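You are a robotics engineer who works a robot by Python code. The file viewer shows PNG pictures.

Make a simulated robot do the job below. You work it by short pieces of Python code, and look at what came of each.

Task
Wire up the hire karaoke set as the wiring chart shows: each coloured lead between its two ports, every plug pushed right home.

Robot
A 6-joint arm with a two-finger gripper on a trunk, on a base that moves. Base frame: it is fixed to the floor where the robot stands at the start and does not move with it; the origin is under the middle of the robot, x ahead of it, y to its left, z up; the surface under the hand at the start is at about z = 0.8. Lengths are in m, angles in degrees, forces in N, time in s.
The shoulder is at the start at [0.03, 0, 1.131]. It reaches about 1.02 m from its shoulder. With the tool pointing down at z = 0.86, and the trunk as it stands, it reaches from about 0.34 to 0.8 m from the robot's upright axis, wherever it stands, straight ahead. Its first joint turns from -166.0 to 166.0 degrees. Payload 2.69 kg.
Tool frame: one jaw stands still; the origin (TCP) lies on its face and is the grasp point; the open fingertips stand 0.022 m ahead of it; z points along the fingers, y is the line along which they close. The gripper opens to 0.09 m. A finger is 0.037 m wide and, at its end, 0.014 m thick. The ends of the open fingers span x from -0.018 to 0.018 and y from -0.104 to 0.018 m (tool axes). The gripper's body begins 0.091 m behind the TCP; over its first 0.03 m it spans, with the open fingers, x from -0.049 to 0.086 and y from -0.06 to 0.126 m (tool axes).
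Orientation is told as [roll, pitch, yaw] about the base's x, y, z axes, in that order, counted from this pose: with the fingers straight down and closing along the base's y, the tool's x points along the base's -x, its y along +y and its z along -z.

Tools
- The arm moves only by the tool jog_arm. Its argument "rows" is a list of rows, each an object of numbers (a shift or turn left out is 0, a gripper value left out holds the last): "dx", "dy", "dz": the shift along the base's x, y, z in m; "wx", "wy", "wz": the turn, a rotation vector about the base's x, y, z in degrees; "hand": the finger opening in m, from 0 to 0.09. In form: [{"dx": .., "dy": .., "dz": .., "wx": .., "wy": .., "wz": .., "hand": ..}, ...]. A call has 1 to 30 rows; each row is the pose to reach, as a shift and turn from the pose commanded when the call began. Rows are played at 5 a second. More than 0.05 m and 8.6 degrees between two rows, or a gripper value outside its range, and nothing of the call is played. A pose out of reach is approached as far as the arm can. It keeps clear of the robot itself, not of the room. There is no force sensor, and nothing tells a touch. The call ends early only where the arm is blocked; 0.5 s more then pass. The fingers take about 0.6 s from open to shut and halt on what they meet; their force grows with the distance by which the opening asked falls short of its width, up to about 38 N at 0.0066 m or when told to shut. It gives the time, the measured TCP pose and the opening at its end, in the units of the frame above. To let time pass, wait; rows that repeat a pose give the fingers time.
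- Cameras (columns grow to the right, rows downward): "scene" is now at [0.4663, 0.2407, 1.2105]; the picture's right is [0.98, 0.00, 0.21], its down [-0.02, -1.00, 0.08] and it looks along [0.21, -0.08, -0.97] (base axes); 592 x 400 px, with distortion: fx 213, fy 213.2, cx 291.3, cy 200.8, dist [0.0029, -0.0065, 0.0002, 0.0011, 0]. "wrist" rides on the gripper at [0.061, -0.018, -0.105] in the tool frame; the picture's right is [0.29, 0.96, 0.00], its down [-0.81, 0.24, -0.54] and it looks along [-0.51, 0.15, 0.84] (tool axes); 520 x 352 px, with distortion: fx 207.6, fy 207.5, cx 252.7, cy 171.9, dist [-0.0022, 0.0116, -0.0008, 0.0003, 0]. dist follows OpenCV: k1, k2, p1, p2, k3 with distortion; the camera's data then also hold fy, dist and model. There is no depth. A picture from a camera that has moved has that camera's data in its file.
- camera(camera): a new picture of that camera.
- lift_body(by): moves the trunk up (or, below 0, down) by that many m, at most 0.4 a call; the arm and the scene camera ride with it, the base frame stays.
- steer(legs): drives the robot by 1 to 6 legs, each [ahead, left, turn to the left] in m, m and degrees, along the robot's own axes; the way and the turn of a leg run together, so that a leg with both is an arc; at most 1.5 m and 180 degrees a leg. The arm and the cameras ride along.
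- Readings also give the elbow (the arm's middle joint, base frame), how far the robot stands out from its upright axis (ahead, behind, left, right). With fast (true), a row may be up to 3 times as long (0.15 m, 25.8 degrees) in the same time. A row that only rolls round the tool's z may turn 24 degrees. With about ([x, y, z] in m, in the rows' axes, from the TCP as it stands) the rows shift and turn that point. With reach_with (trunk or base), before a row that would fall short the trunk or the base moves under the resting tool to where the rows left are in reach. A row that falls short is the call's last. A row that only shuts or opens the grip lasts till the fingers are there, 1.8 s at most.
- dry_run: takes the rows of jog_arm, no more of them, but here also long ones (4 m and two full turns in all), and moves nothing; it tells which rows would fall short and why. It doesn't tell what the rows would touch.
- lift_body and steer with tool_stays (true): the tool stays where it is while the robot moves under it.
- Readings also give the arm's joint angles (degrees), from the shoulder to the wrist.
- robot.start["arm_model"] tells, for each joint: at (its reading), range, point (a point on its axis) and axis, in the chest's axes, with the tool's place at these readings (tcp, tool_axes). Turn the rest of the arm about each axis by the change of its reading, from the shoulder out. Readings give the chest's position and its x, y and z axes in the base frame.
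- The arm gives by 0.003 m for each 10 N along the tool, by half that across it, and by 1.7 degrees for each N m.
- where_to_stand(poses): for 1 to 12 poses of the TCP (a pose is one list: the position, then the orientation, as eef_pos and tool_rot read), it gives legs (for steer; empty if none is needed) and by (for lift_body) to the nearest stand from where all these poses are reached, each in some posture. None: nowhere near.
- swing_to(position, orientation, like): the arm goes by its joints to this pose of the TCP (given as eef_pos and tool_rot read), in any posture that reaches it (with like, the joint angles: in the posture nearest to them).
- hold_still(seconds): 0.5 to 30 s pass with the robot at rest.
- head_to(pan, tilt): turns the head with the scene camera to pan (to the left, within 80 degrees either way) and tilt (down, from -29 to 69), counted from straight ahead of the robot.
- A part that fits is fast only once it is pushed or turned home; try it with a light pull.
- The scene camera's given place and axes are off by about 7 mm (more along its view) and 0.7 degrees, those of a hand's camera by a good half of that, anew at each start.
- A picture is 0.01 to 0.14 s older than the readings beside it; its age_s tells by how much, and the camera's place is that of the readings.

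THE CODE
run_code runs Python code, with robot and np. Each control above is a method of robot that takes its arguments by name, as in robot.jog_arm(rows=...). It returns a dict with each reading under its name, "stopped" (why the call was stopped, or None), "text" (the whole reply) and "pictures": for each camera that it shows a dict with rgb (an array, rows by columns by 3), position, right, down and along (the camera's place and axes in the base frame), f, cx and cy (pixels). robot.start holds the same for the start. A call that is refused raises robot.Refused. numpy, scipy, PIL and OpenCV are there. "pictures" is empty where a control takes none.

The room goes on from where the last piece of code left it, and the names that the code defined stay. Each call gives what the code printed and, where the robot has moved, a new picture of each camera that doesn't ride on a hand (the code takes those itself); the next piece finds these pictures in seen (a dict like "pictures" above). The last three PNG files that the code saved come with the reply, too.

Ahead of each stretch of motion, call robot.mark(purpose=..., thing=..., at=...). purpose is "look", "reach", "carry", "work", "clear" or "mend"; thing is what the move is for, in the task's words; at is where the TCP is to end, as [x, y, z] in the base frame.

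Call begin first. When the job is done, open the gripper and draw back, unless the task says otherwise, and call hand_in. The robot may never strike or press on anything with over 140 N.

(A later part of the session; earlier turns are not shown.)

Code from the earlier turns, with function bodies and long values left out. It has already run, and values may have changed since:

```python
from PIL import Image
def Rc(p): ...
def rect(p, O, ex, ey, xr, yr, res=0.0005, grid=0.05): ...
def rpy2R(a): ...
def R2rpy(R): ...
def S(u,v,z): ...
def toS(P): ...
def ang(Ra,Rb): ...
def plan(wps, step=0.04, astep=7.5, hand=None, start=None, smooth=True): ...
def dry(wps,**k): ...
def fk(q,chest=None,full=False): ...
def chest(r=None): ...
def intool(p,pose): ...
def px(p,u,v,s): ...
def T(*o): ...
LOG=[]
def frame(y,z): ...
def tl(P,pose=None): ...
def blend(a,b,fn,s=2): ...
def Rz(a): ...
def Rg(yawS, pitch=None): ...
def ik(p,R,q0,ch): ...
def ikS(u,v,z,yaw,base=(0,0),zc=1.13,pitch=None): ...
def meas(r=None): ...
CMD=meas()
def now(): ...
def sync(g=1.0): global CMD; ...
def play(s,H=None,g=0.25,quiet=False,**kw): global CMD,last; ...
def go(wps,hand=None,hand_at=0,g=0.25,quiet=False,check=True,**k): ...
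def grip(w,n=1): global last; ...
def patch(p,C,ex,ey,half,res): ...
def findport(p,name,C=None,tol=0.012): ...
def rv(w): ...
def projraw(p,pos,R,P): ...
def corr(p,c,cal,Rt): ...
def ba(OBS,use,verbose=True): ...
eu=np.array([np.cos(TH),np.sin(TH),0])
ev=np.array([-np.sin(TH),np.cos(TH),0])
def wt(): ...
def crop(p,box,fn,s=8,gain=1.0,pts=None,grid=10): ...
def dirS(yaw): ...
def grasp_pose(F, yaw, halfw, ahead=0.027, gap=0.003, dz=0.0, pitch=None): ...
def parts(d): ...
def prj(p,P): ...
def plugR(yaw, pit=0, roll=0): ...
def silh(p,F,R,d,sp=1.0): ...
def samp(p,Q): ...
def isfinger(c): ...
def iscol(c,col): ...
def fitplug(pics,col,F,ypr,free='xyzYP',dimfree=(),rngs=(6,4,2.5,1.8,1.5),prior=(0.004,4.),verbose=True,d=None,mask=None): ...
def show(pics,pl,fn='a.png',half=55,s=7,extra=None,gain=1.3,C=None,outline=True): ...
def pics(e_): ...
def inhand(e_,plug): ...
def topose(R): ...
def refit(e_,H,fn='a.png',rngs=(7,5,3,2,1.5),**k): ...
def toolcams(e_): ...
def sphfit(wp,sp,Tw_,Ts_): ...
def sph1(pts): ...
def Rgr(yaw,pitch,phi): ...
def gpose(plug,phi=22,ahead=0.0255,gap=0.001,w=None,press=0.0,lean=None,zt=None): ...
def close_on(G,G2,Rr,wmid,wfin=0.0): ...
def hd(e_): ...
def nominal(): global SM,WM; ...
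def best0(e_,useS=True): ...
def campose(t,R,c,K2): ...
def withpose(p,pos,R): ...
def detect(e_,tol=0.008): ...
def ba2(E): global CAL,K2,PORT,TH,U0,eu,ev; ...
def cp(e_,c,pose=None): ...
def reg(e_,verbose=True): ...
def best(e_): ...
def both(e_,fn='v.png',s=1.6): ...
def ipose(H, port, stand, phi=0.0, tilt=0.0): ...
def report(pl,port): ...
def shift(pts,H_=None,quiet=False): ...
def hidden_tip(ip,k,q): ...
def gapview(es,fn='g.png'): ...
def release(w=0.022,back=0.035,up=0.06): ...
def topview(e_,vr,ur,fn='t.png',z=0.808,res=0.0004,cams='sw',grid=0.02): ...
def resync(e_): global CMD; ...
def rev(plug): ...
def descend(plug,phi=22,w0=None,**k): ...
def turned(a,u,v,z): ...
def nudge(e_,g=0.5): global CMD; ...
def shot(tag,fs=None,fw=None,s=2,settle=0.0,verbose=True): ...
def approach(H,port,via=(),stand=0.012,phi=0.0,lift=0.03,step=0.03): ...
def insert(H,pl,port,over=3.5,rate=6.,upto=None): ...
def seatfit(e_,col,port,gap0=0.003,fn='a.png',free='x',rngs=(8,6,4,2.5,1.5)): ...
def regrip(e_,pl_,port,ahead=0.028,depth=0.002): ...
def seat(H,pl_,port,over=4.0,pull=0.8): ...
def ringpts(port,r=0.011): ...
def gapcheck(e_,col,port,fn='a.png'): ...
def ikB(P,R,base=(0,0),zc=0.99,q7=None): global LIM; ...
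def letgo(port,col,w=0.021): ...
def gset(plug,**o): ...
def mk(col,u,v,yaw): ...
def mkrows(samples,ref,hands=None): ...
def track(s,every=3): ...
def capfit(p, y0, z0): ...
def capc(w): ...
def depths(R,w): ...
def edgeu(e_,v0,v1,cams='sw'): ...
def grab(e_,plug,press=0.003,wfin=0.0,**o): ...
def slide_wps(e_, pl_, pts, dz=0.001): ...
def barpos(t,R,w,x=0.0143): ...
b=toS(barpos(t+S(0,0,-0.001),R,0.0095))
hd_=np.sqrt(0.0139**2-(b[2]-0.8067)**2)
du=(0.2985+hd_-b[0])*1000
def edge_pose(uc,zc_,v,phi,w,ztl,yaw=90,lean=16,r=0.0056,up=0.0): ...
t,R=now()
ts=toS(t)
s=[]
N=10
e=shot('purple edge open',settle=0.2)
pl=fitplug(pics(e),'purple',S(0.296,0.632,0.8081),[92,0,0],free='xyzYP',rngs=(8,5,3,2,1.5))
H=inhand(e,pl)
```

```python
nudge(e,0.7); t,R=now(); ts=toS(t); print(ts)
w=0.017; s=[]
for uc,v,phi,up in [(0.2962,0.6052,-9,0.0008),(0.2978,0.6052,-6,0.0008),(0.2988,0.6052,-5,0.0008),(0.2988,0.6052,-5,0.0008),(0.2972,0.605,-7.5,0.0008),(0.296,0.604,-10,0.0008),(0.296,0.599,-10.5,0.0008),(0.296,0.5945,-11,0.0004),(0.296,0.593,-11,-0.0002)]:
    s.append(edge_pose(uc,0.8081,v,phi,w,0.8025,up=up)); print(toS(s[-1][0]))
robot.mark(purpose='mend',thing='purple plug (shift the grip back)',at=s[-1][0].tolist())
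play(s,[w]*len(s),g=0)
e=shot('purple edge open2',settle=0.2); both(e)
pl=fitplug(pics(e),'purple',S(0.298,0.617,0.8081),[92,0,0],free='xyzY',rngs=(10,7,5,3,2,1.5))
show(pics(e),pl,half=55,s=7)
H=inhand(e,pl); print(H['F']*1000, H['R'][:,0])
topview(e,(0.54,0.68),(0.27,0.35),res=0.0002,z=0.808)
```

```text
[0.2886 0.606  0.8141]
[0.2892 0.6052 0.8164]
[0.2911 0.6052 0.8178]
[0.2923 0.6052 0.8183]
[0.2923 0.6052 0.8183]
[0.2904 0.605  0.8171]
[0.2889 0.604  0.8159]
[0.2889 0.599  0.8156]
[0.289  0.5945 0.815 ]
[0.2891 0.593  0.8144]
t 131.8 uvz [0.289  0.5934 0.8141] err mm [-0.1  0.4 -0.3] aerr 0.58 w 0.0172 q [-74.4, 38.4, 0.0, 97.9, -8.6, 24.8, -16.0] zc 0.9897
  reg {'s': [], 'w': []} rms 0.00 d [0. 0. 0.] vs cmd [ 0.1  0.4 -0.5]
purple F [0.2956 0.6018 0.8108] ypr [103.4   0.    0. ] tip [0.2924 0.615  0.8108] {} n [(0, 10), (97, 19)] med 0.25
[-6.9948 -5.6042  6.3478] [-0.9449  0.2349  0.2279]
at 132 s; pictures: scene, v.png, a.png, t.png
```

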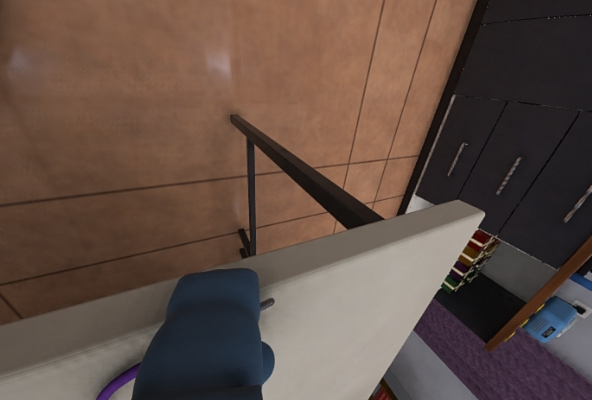

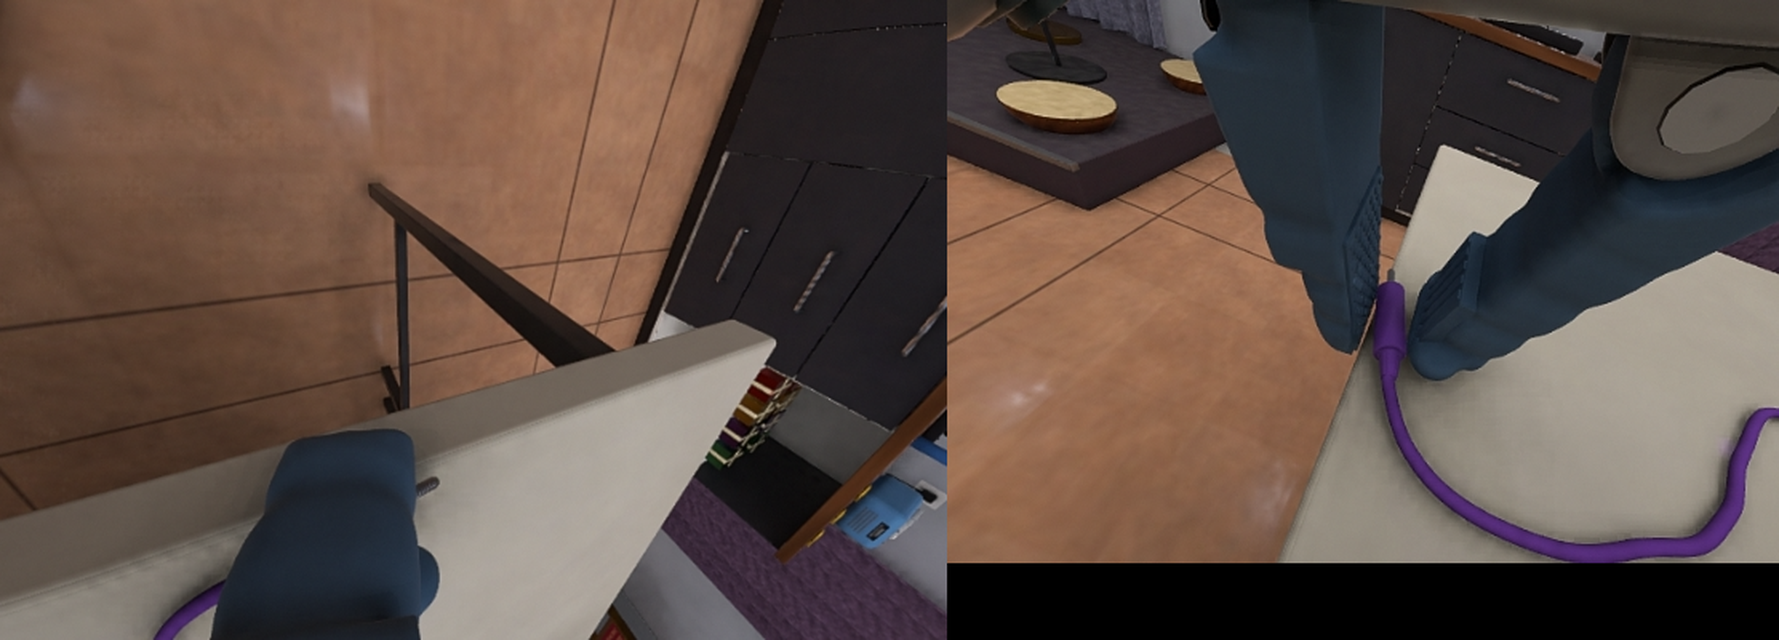

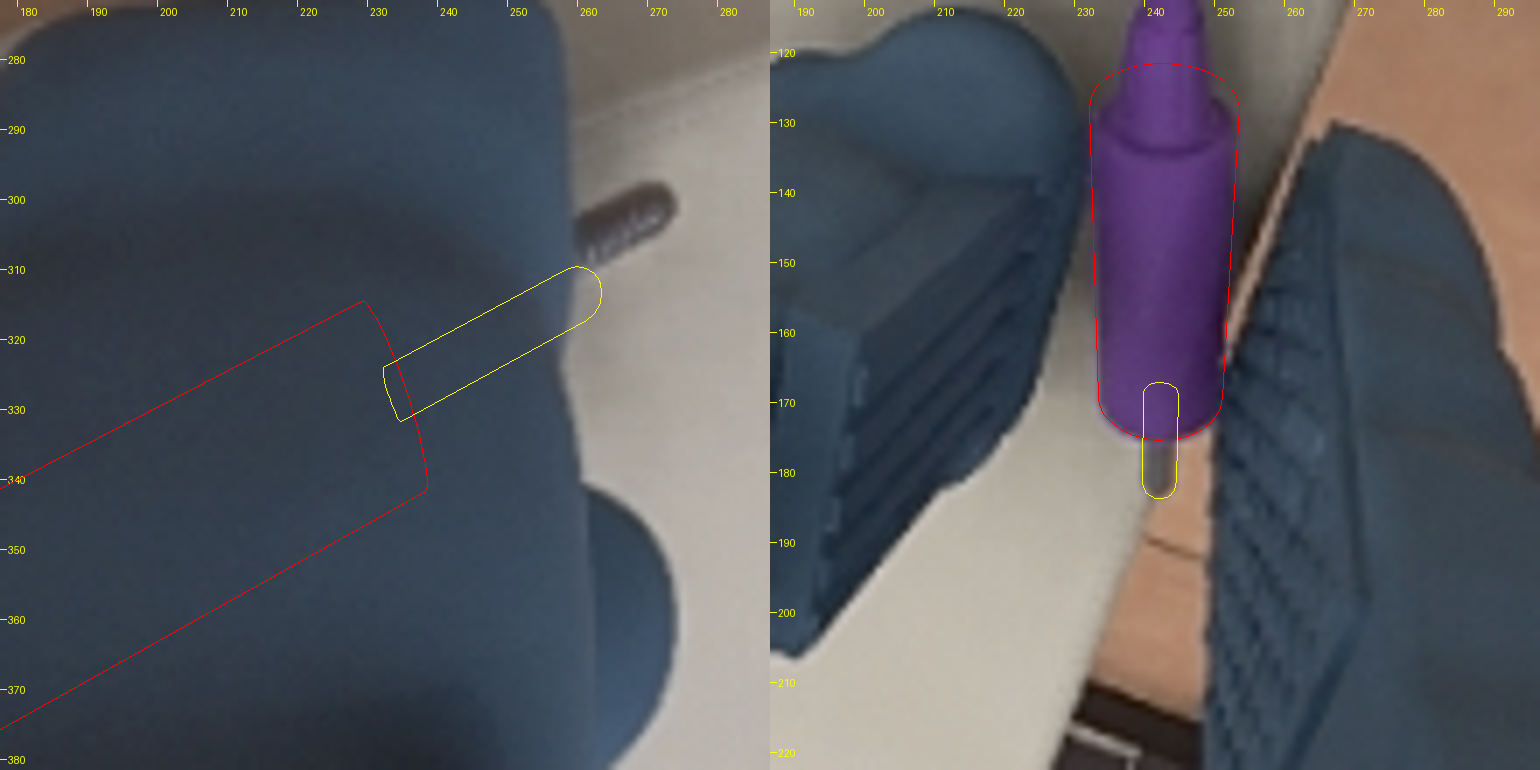

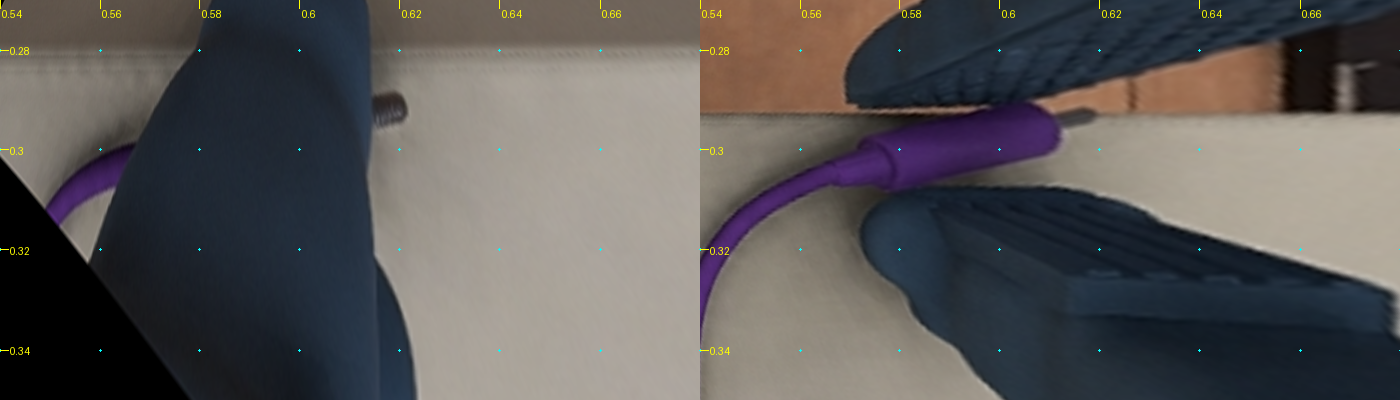

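```python
shift([(0,0,1.5),(-0.5,0,2.0),(-1.2,0,2.0)],[0.03]*3)
e=shot('purple edge open3',settle=0.3); both(e)
pl=fitplug(pics(e),'purple',S(0.296,0.607,0.8078),[108,0,0],free='xyY',rngs=(10,7,5,3,2,1.5))
show(pics(e),pl,half=55,s=7)
H=inhand(e,pl); print(H['F']*1000, H['R'][:,0])
topview(e,(0.50,0.68),(0.27,0.40),res=0.00025,z=0.8075)
```

```text
t 132.6 uvz [0.2888 0.5928 0.8171] err mm [ 0.9 -0.2  0.7] aerr 0.30 w 0.0302 q [-74.6, 38.2, 0.0, 97.8, -9.4, 25.5, -15.8] zc 0.9897
  reg {'s': [], 'w': []} rms 0.00 d [0. 0. 0.] vs cmd [ 1.1 -0.4 -0. ]
purple F [0.2949 0.6087 0.8078] ypr [127.8   0.    0. ] tip [0.2865 0.6194 0.8078] {} n [(0, 34), (105, 18)] med 0.42
[-12.8471  -4.1744  13.4643] [-0.7925  0.6016  0.1003]
at 133 s; pictures: scene, v.png, a.png, t.png
```

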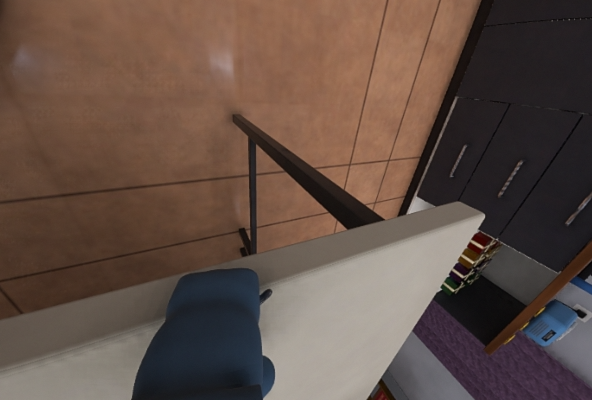

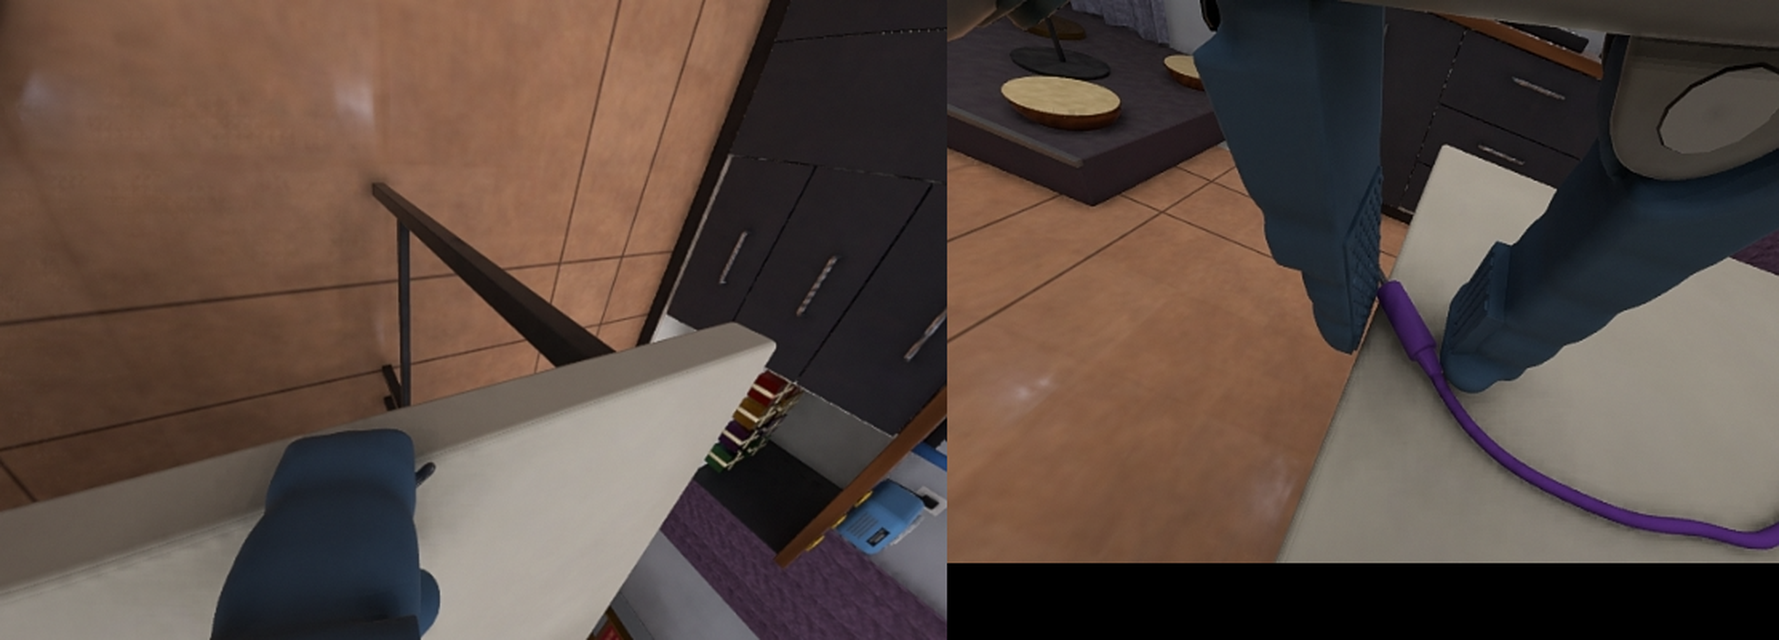

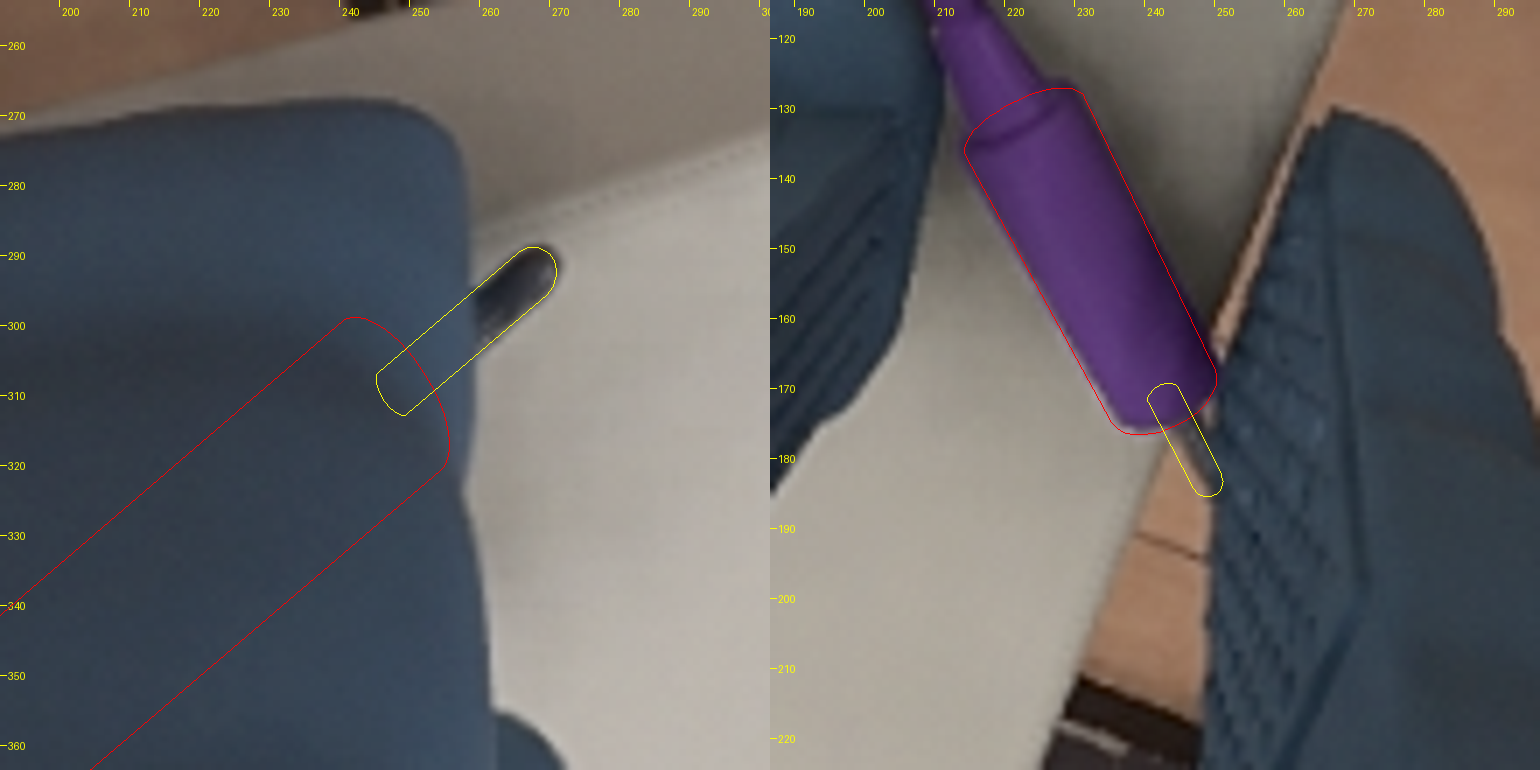

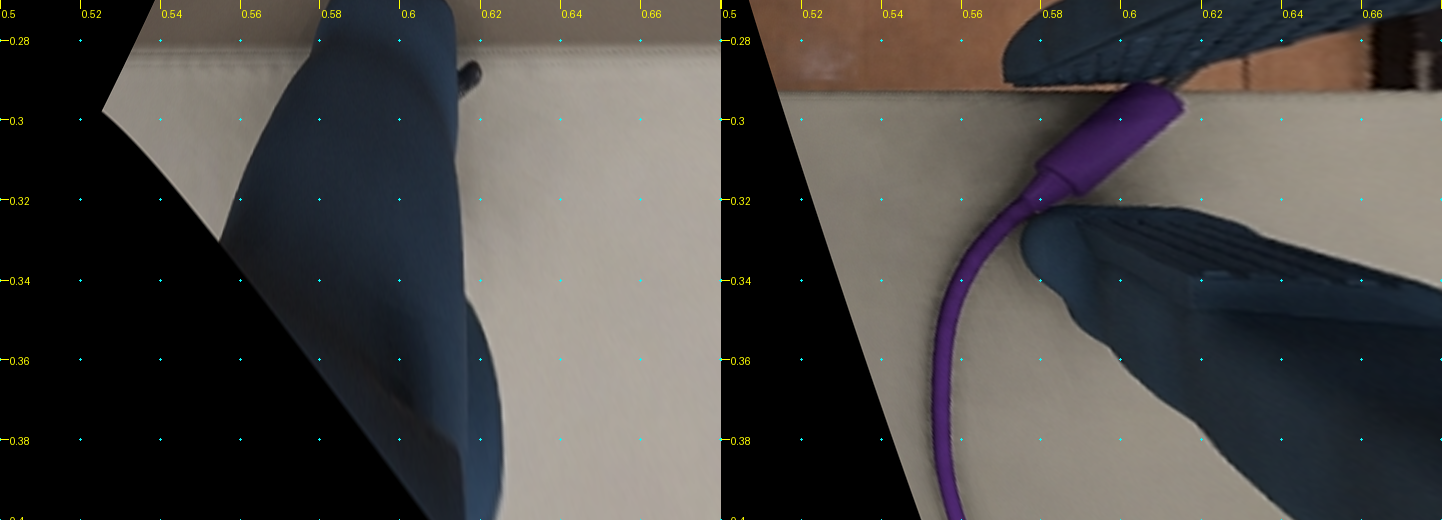

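```python
print([(i,x.get('tag')) for i,x in enumerate(LOG)][-14:])
ims=[]
for ee in LOG[-9:]:
    pass
def tv(ee,c,vr=(0.35,0.83),ur=(0.27,0.75),res=0.0008): return rect(cp(ee,c),[0,0,0.805],ev,eu,vr,ur,res,0.05)
sel=[(LOG[-1],'w'),(LOG[-3],'w'),(LOG[-8],'w'),(LOG[-8],'s'),(LOG[-9],'w'),(LOG[-9],'s')]
ims=[tv(*x) for x in sel]
I=Image.new('RGB',(1800,1200))
for i,m in enumerate(ims): I.paste(m,(600*(i%3),600*(i//3)))
I.save('t.png')
```

```text
[(35, 'green eased'), (36, 'green pushed2'), (37, 'green eased2'), (38, 'purple1 hover'), (39, 'purple closed'), (40, 'purple1 lifted'), (41, 'purple1 hoverB'), (42, 'purple closed'), (43, 'purple1 slid'), (44, 'purple look'), (45, 'purple at edge'), (46, 'purple edge open'), (47, 'purple edge open2'), (48, 'purple edge open3')]
at 133 s; pictures: t.png
```

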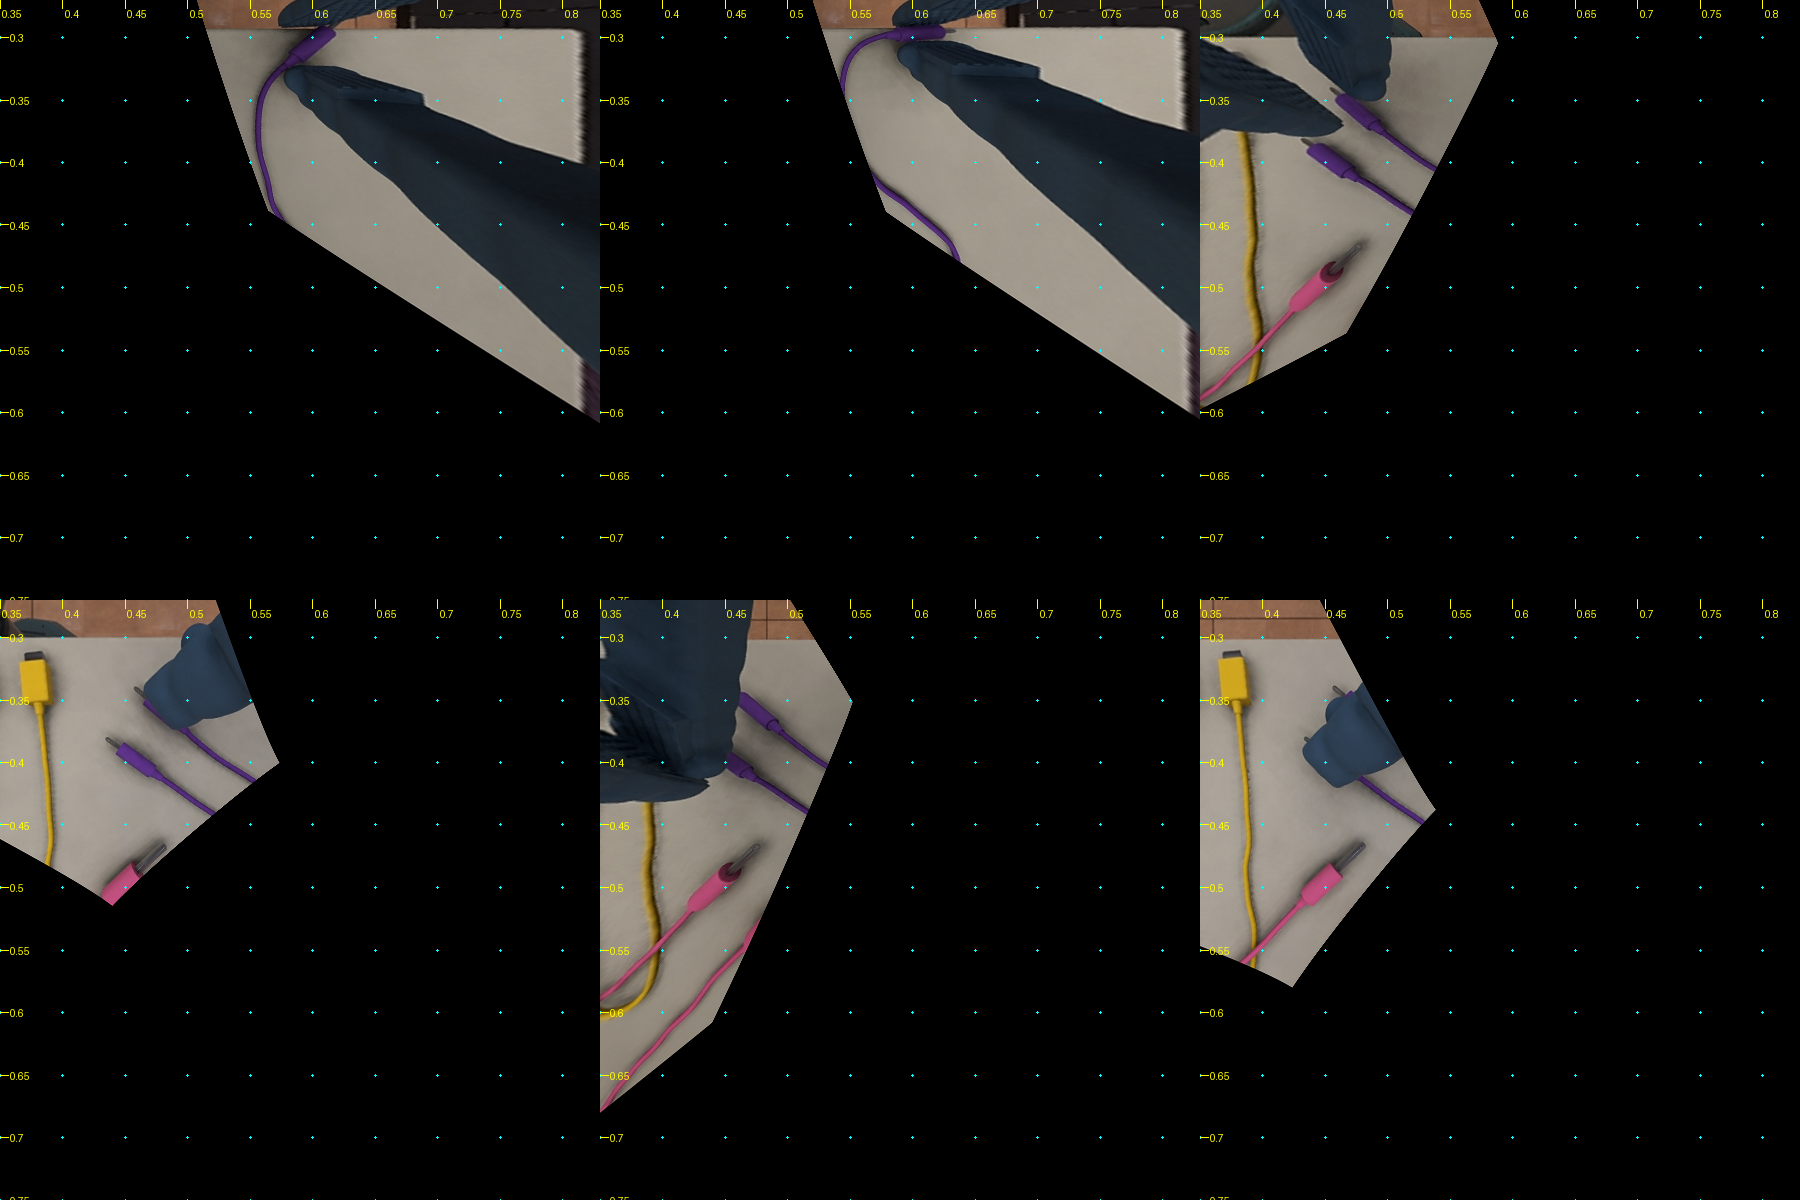

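```python
robot.mark(purpose='reach',thing='purple plug (deep grip at the table edge)',at=(CMD[0]+S(0.001,0,-0.003)).tolist())
shift([(0.3,0,-1.5),(0.6,0,-2.6),(0.6,0,-3.2),(0.6,0,-3.4)],[0.025,0.020,0.016,0.013])
e=shot('purple edge closing',settle=0.3); both(e)
pl=fitplug(pics(e),'purple',S(0.296,0.611,0.8078),[97,0,0],free='xyY',rngs=(10,7,5,3,2,1.5))
show(pics(e),pl,half=55,s=7)
H=inhand(e,pl); print(H['F']*1000, H['R'][:,0])
```

```text
t 134.0 uvz [0.2897 0.5926 0.8125] err mm [ 1.2 -0.4 -0.5] aerr 0.38 w 0.0137 q [-74.3, 38.5, 0.0, 98.0, -8.3, 24.6, -16.8] zc 0.9897
  reg {'s': [], 'w': []} rms 0.00 d [0. 0. 0.] vs cmd [ 1.3 -0.1  0.1]
purple F [0.2954 0.6158 0.8078] ypr [95.2  0.   0. ] tip [0.2941 0.6293 0.8078] {} n [(13, 44), (89, 13)] med 0.31
[-20.246   -4.5257  12.3799] [-0.961   0.0904  0.2612]
at 134 s; pictures: scene, v.png, a.png
```

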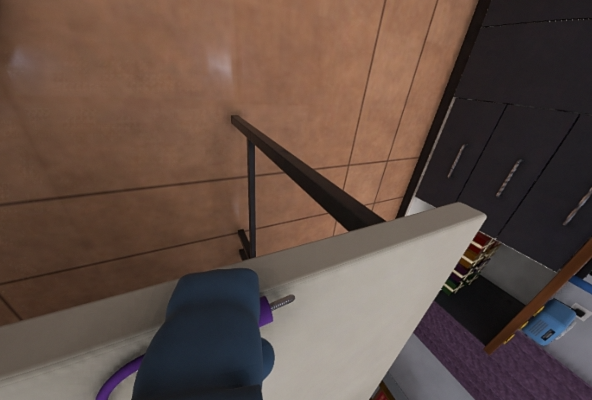

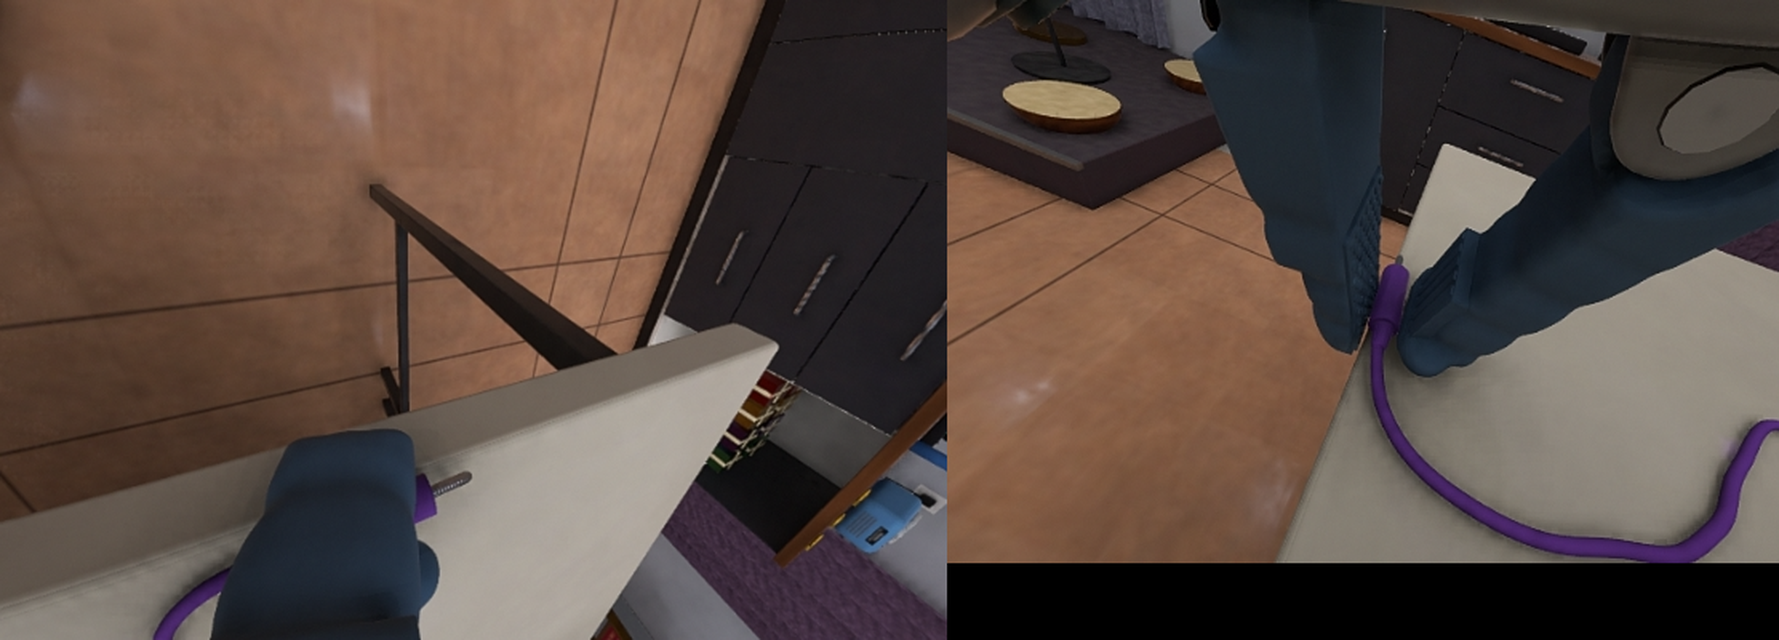

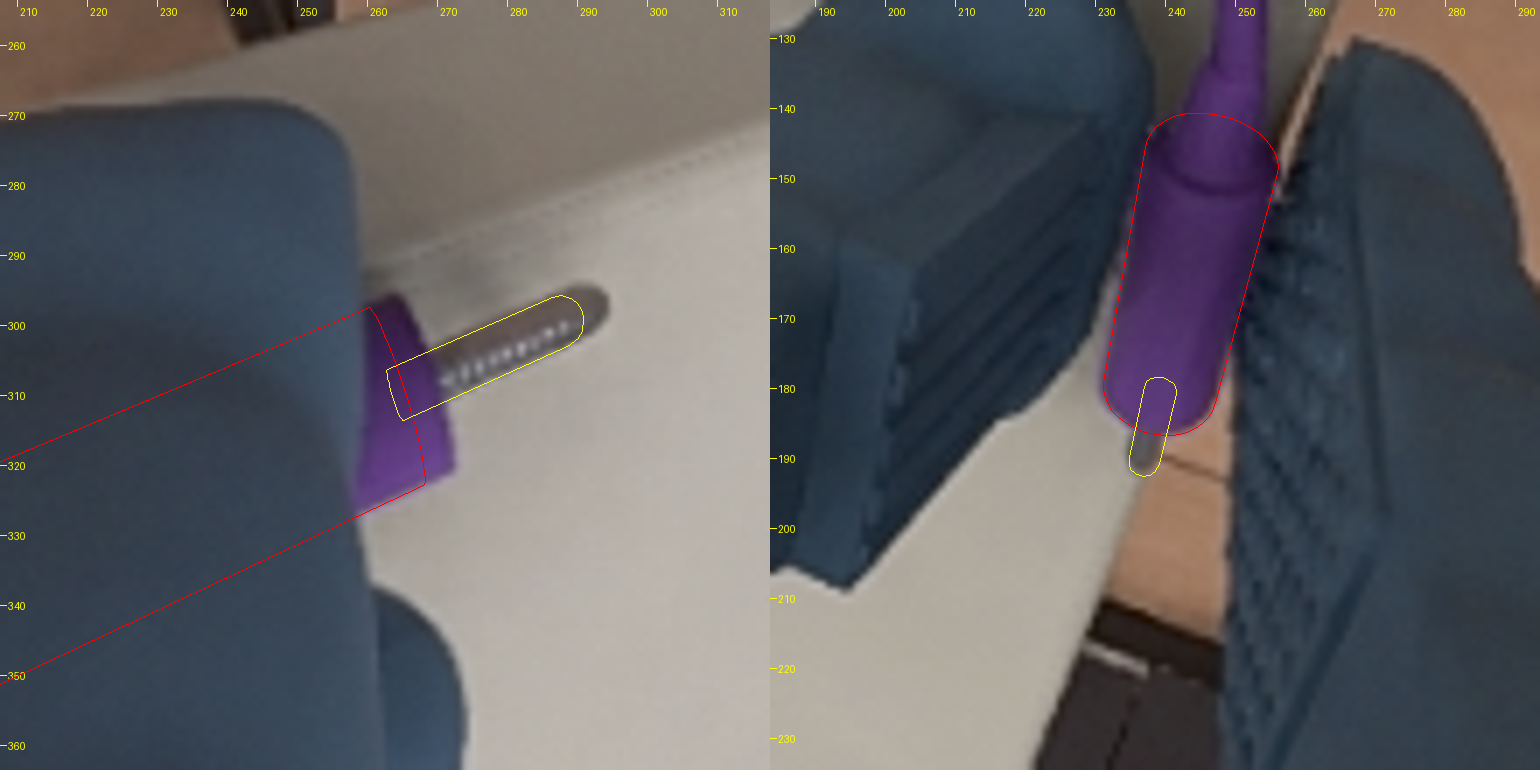

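```python
shift([(0.3,0,-1.2),(0.3,0,-1.2)],[None,0.0])
e=shot('purple edge closed',settle=0.2); both(e)
H['F']=H['F']+np.array([-0.0015,0,0.0003])
H,pl=refit(e,H,rngs=(5,3,2,1.5))
print('corner ahead of face (mm): %.1f'%((18.5+H['F'][0]*1000)*np.cos(np.radians(16))+(21-H['F'][2]*1000)*np.sin(np.radians(16))))
```

```text
t 135.2 uvz [0.2897 0.5926 0.8122] err mm [ 0.9 -0.4  0.4] aerr 0.25 w 0.0101 q [-74.4, 38.6, 0.0, 97.7, -8.6, 25.0, -16.4] zc 0.9897
  reg {'s': [], 'w': []} rms 0.00 d [0. 0. 0.] vs cmd [1.4 0.2 0.5]
purple F [0.2963 0.6184 0.8073] ypr [87.7 -0.   0. ] tip [0.2969 0.632  0.8073] {} n [(41, 53), (62, 13)] med 0.25
  in tool F [-22.7  -5.   12.6] lean 16.3 side -2.2
corner ahead of face (mm): -1.7
at 135 s; pictures: scene, v.png, a.png
```

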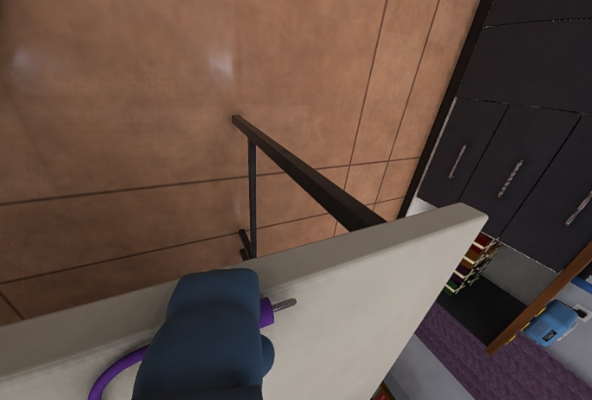

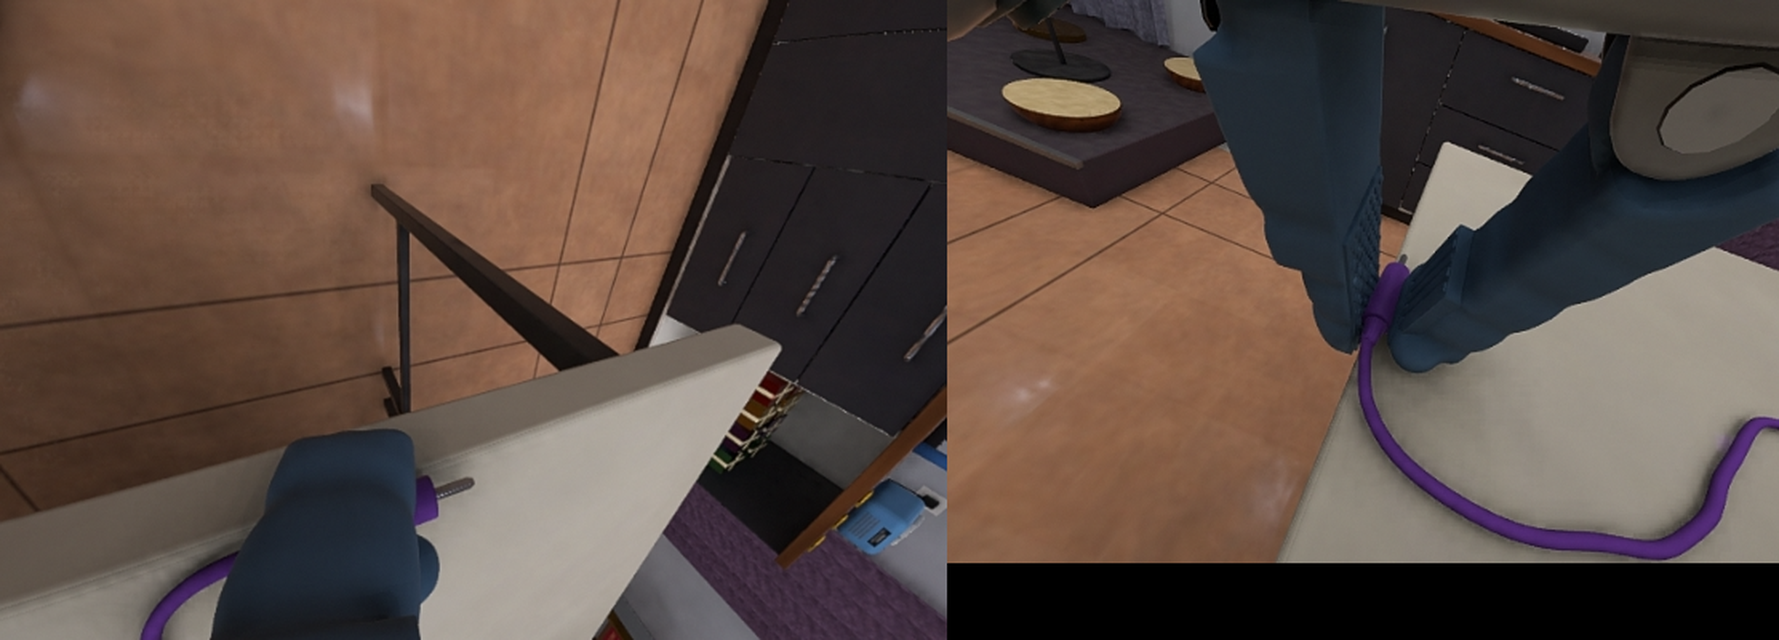

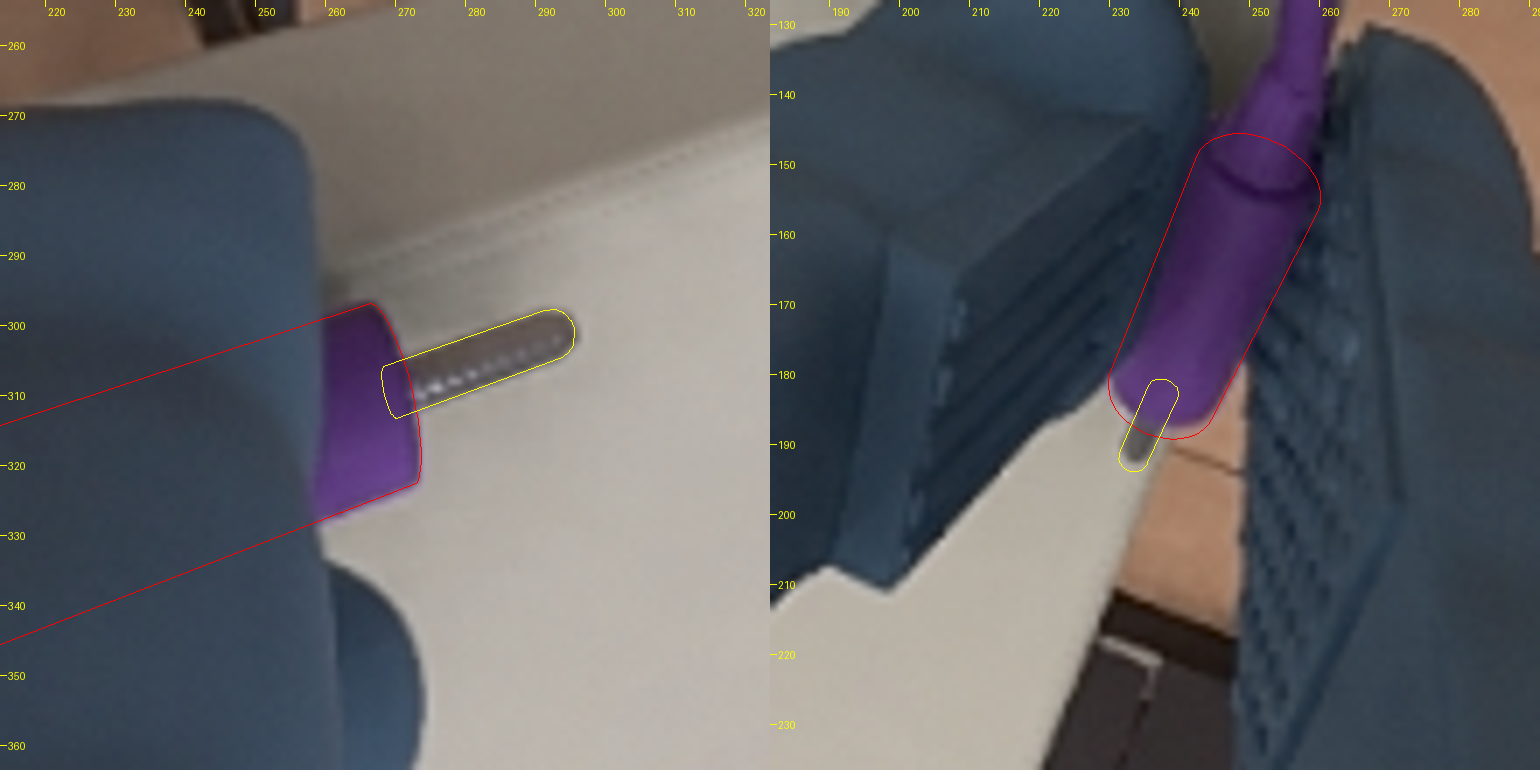

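```python
t,R=now()
wps=[(t+S(-0.001,0,0.04),R),(S(0.36,0.58,1.00),Rg(80)),(S(0.42,0.50,1.19),Rg(65)),(S(0.42,0.25,1.21),Rg(35)),(S(0.43,0.02,1.20),Rg(10))]
s=plan(wps,step=0.04); print(len(s)); track(s,3)
print(robot.dry_run(rows=mkrows(s[:30],CMD))['text'][:400])
# earlier overview of the purple lead
best_=[]
for i,ee in enumerate(LOG):
    for c in 'sw':
        p=cp(ee,c); P=np.array([S(0.39,0.443,0.805),S(0.55,0.68,0.805),S(0.35,0.467,0.805)]); Q=(P-p['position'])@Rc(p)
        if Q[:,2].min()>0.03:
            uv=prj(p,P); Hh,Ww=p['rgb'].shape[:2]
            if uv.min()>0 and uv[:,0].max()<Ww and uv[:,1].max()<Hh: best_.append((round(Q[:,2].mean(),2),i,c))
print(sorted(best_)[:6])
_,i,c=sorted(best_)[0]; rect(cp(LOG[i],c),[0,0,0.805],ev,eu,(0.8,0.2),(0.75,0.27),0.0006,0.05).save('t.png')
```

```text
25
0 [0.288 0.593 0.833] [-74.  37.   0.  98.  -8.  27. -17.] 0.0
3 [0.329 0.586 0.937] [-69.  31.   0.  88.   3.  44. -25.] 0.0
6 [0.372 0.564 1.039] [-63.  28.   0.  77.   7.  60. -23.] 0.0
9 [0.404 0.521 1.14 ] [-59.  24.   0.  68.   5.  73. -17.] 0.0
12 [0.42  0.442 1.195] [-54.  17.   0.  71.   3.  77. -11.] 0.0
15 [0.42  0.328 1.204] [-46.   5.   0.  85.   2.  74.  -5.] 0.0
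18 [0.422 0.214 1.208] [-35.  -4.   0.  94.   1.  74.  -3.] 0.0
21 [0.427 0.1   1.203] [-20. -10.   0. 100.   2.  73.  -6.] 0.0
24 [0.43 0.02 1.2 ] [ -8. -11.   0. 102.   3.  73.  -9.] 0.0
every row is in reach
[(np.float64(0.46), 29, 'w'), (np.float64(0.49), 28, 'w'), (np.float64(0.57), 15, 's'), (np.float64(0.64), 1, 'w'), (np.float64(0.64), 2, 'w'), (np.float64(0.65), 3, 'w')]
at 135 s; pictures: scene, t.png
```

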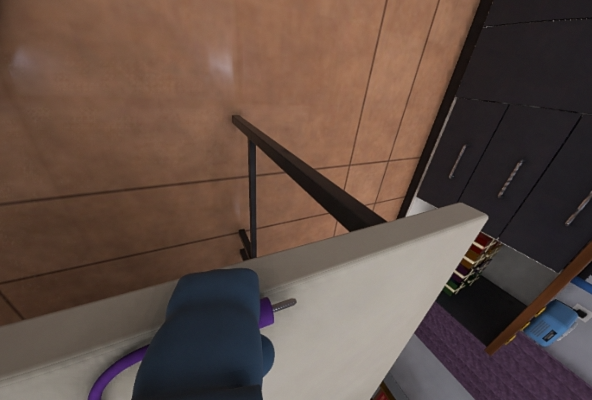

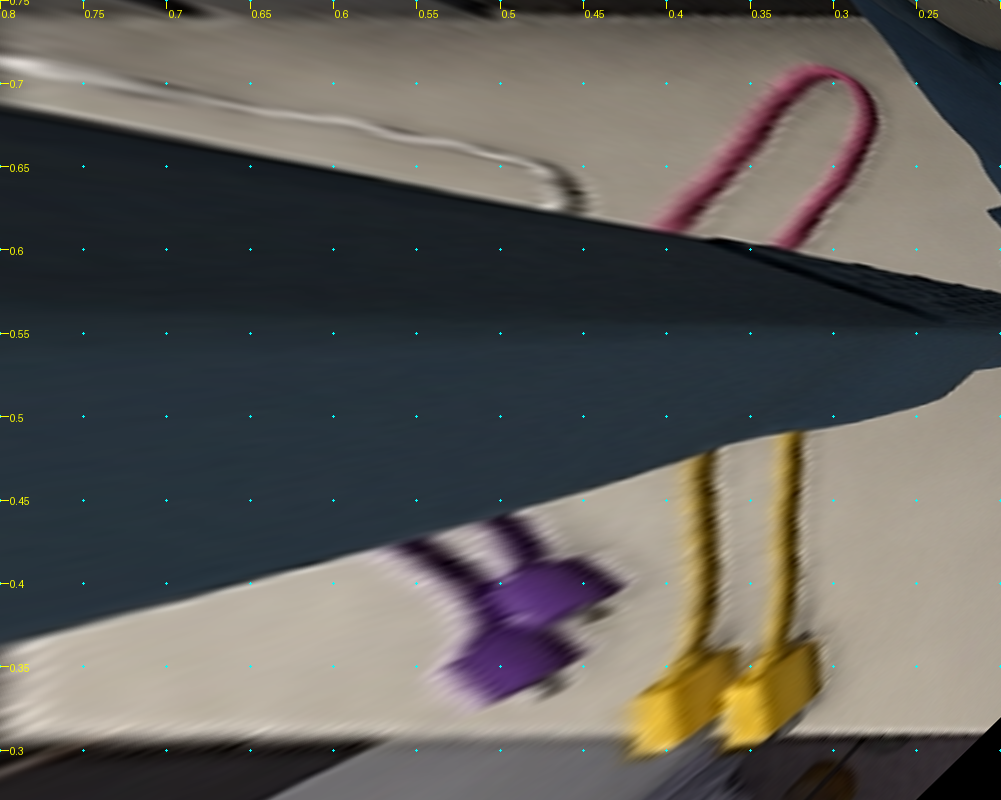

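```python
robot.mark(purpose='carry',thing='purple lead to AMP RETURN',at=ipose(H,'RET',0.012)[0].tolist())
wps=[(t+S(-0.001,0,0.04),R),(S(0.36,0.58,1.00),Rg(80)),(S(0.42,0.50,1.21),Rg(65)),(S(0.42,0.28,1.24),Rg(45)),(S(0.42,0.05,1.22),Rg(25))]
go(wps,step=0.035,g=0)
e=shot('purple1 high',settle=0.4); both(e)
topview(e,(0.6,-0.1),(0.78,0.25),res=0.0008,grid=0.05)
```

```text
t 141.6 uvz [0.4213 0.0506 1.2202] err mm [1.3 0.6 0.2] aerr 0.36 w 0.0101 q [-11.1, -11.2, 0.0, 99.2, 5.3, 77.3, -20.9] zc 0.9912
  reg {'s': ['RET', 'SEND', 'MIC2', 'MIC1', 'MUSR', 'MUSL', 'SPKL', 'EOUT', 'EIN', 'OUTR', 'OUTL', 'PVID', 'PPAD', 'MICB', 'MICA', 'SVID'], 'w': ['MICA', 'LINK']} rms 0.10 d [ 0.6 -0.6  0.2] vs cmd [ 1.8 -1.  -0.2]
at 142 s; pictures: scene, v.png, t.png
```

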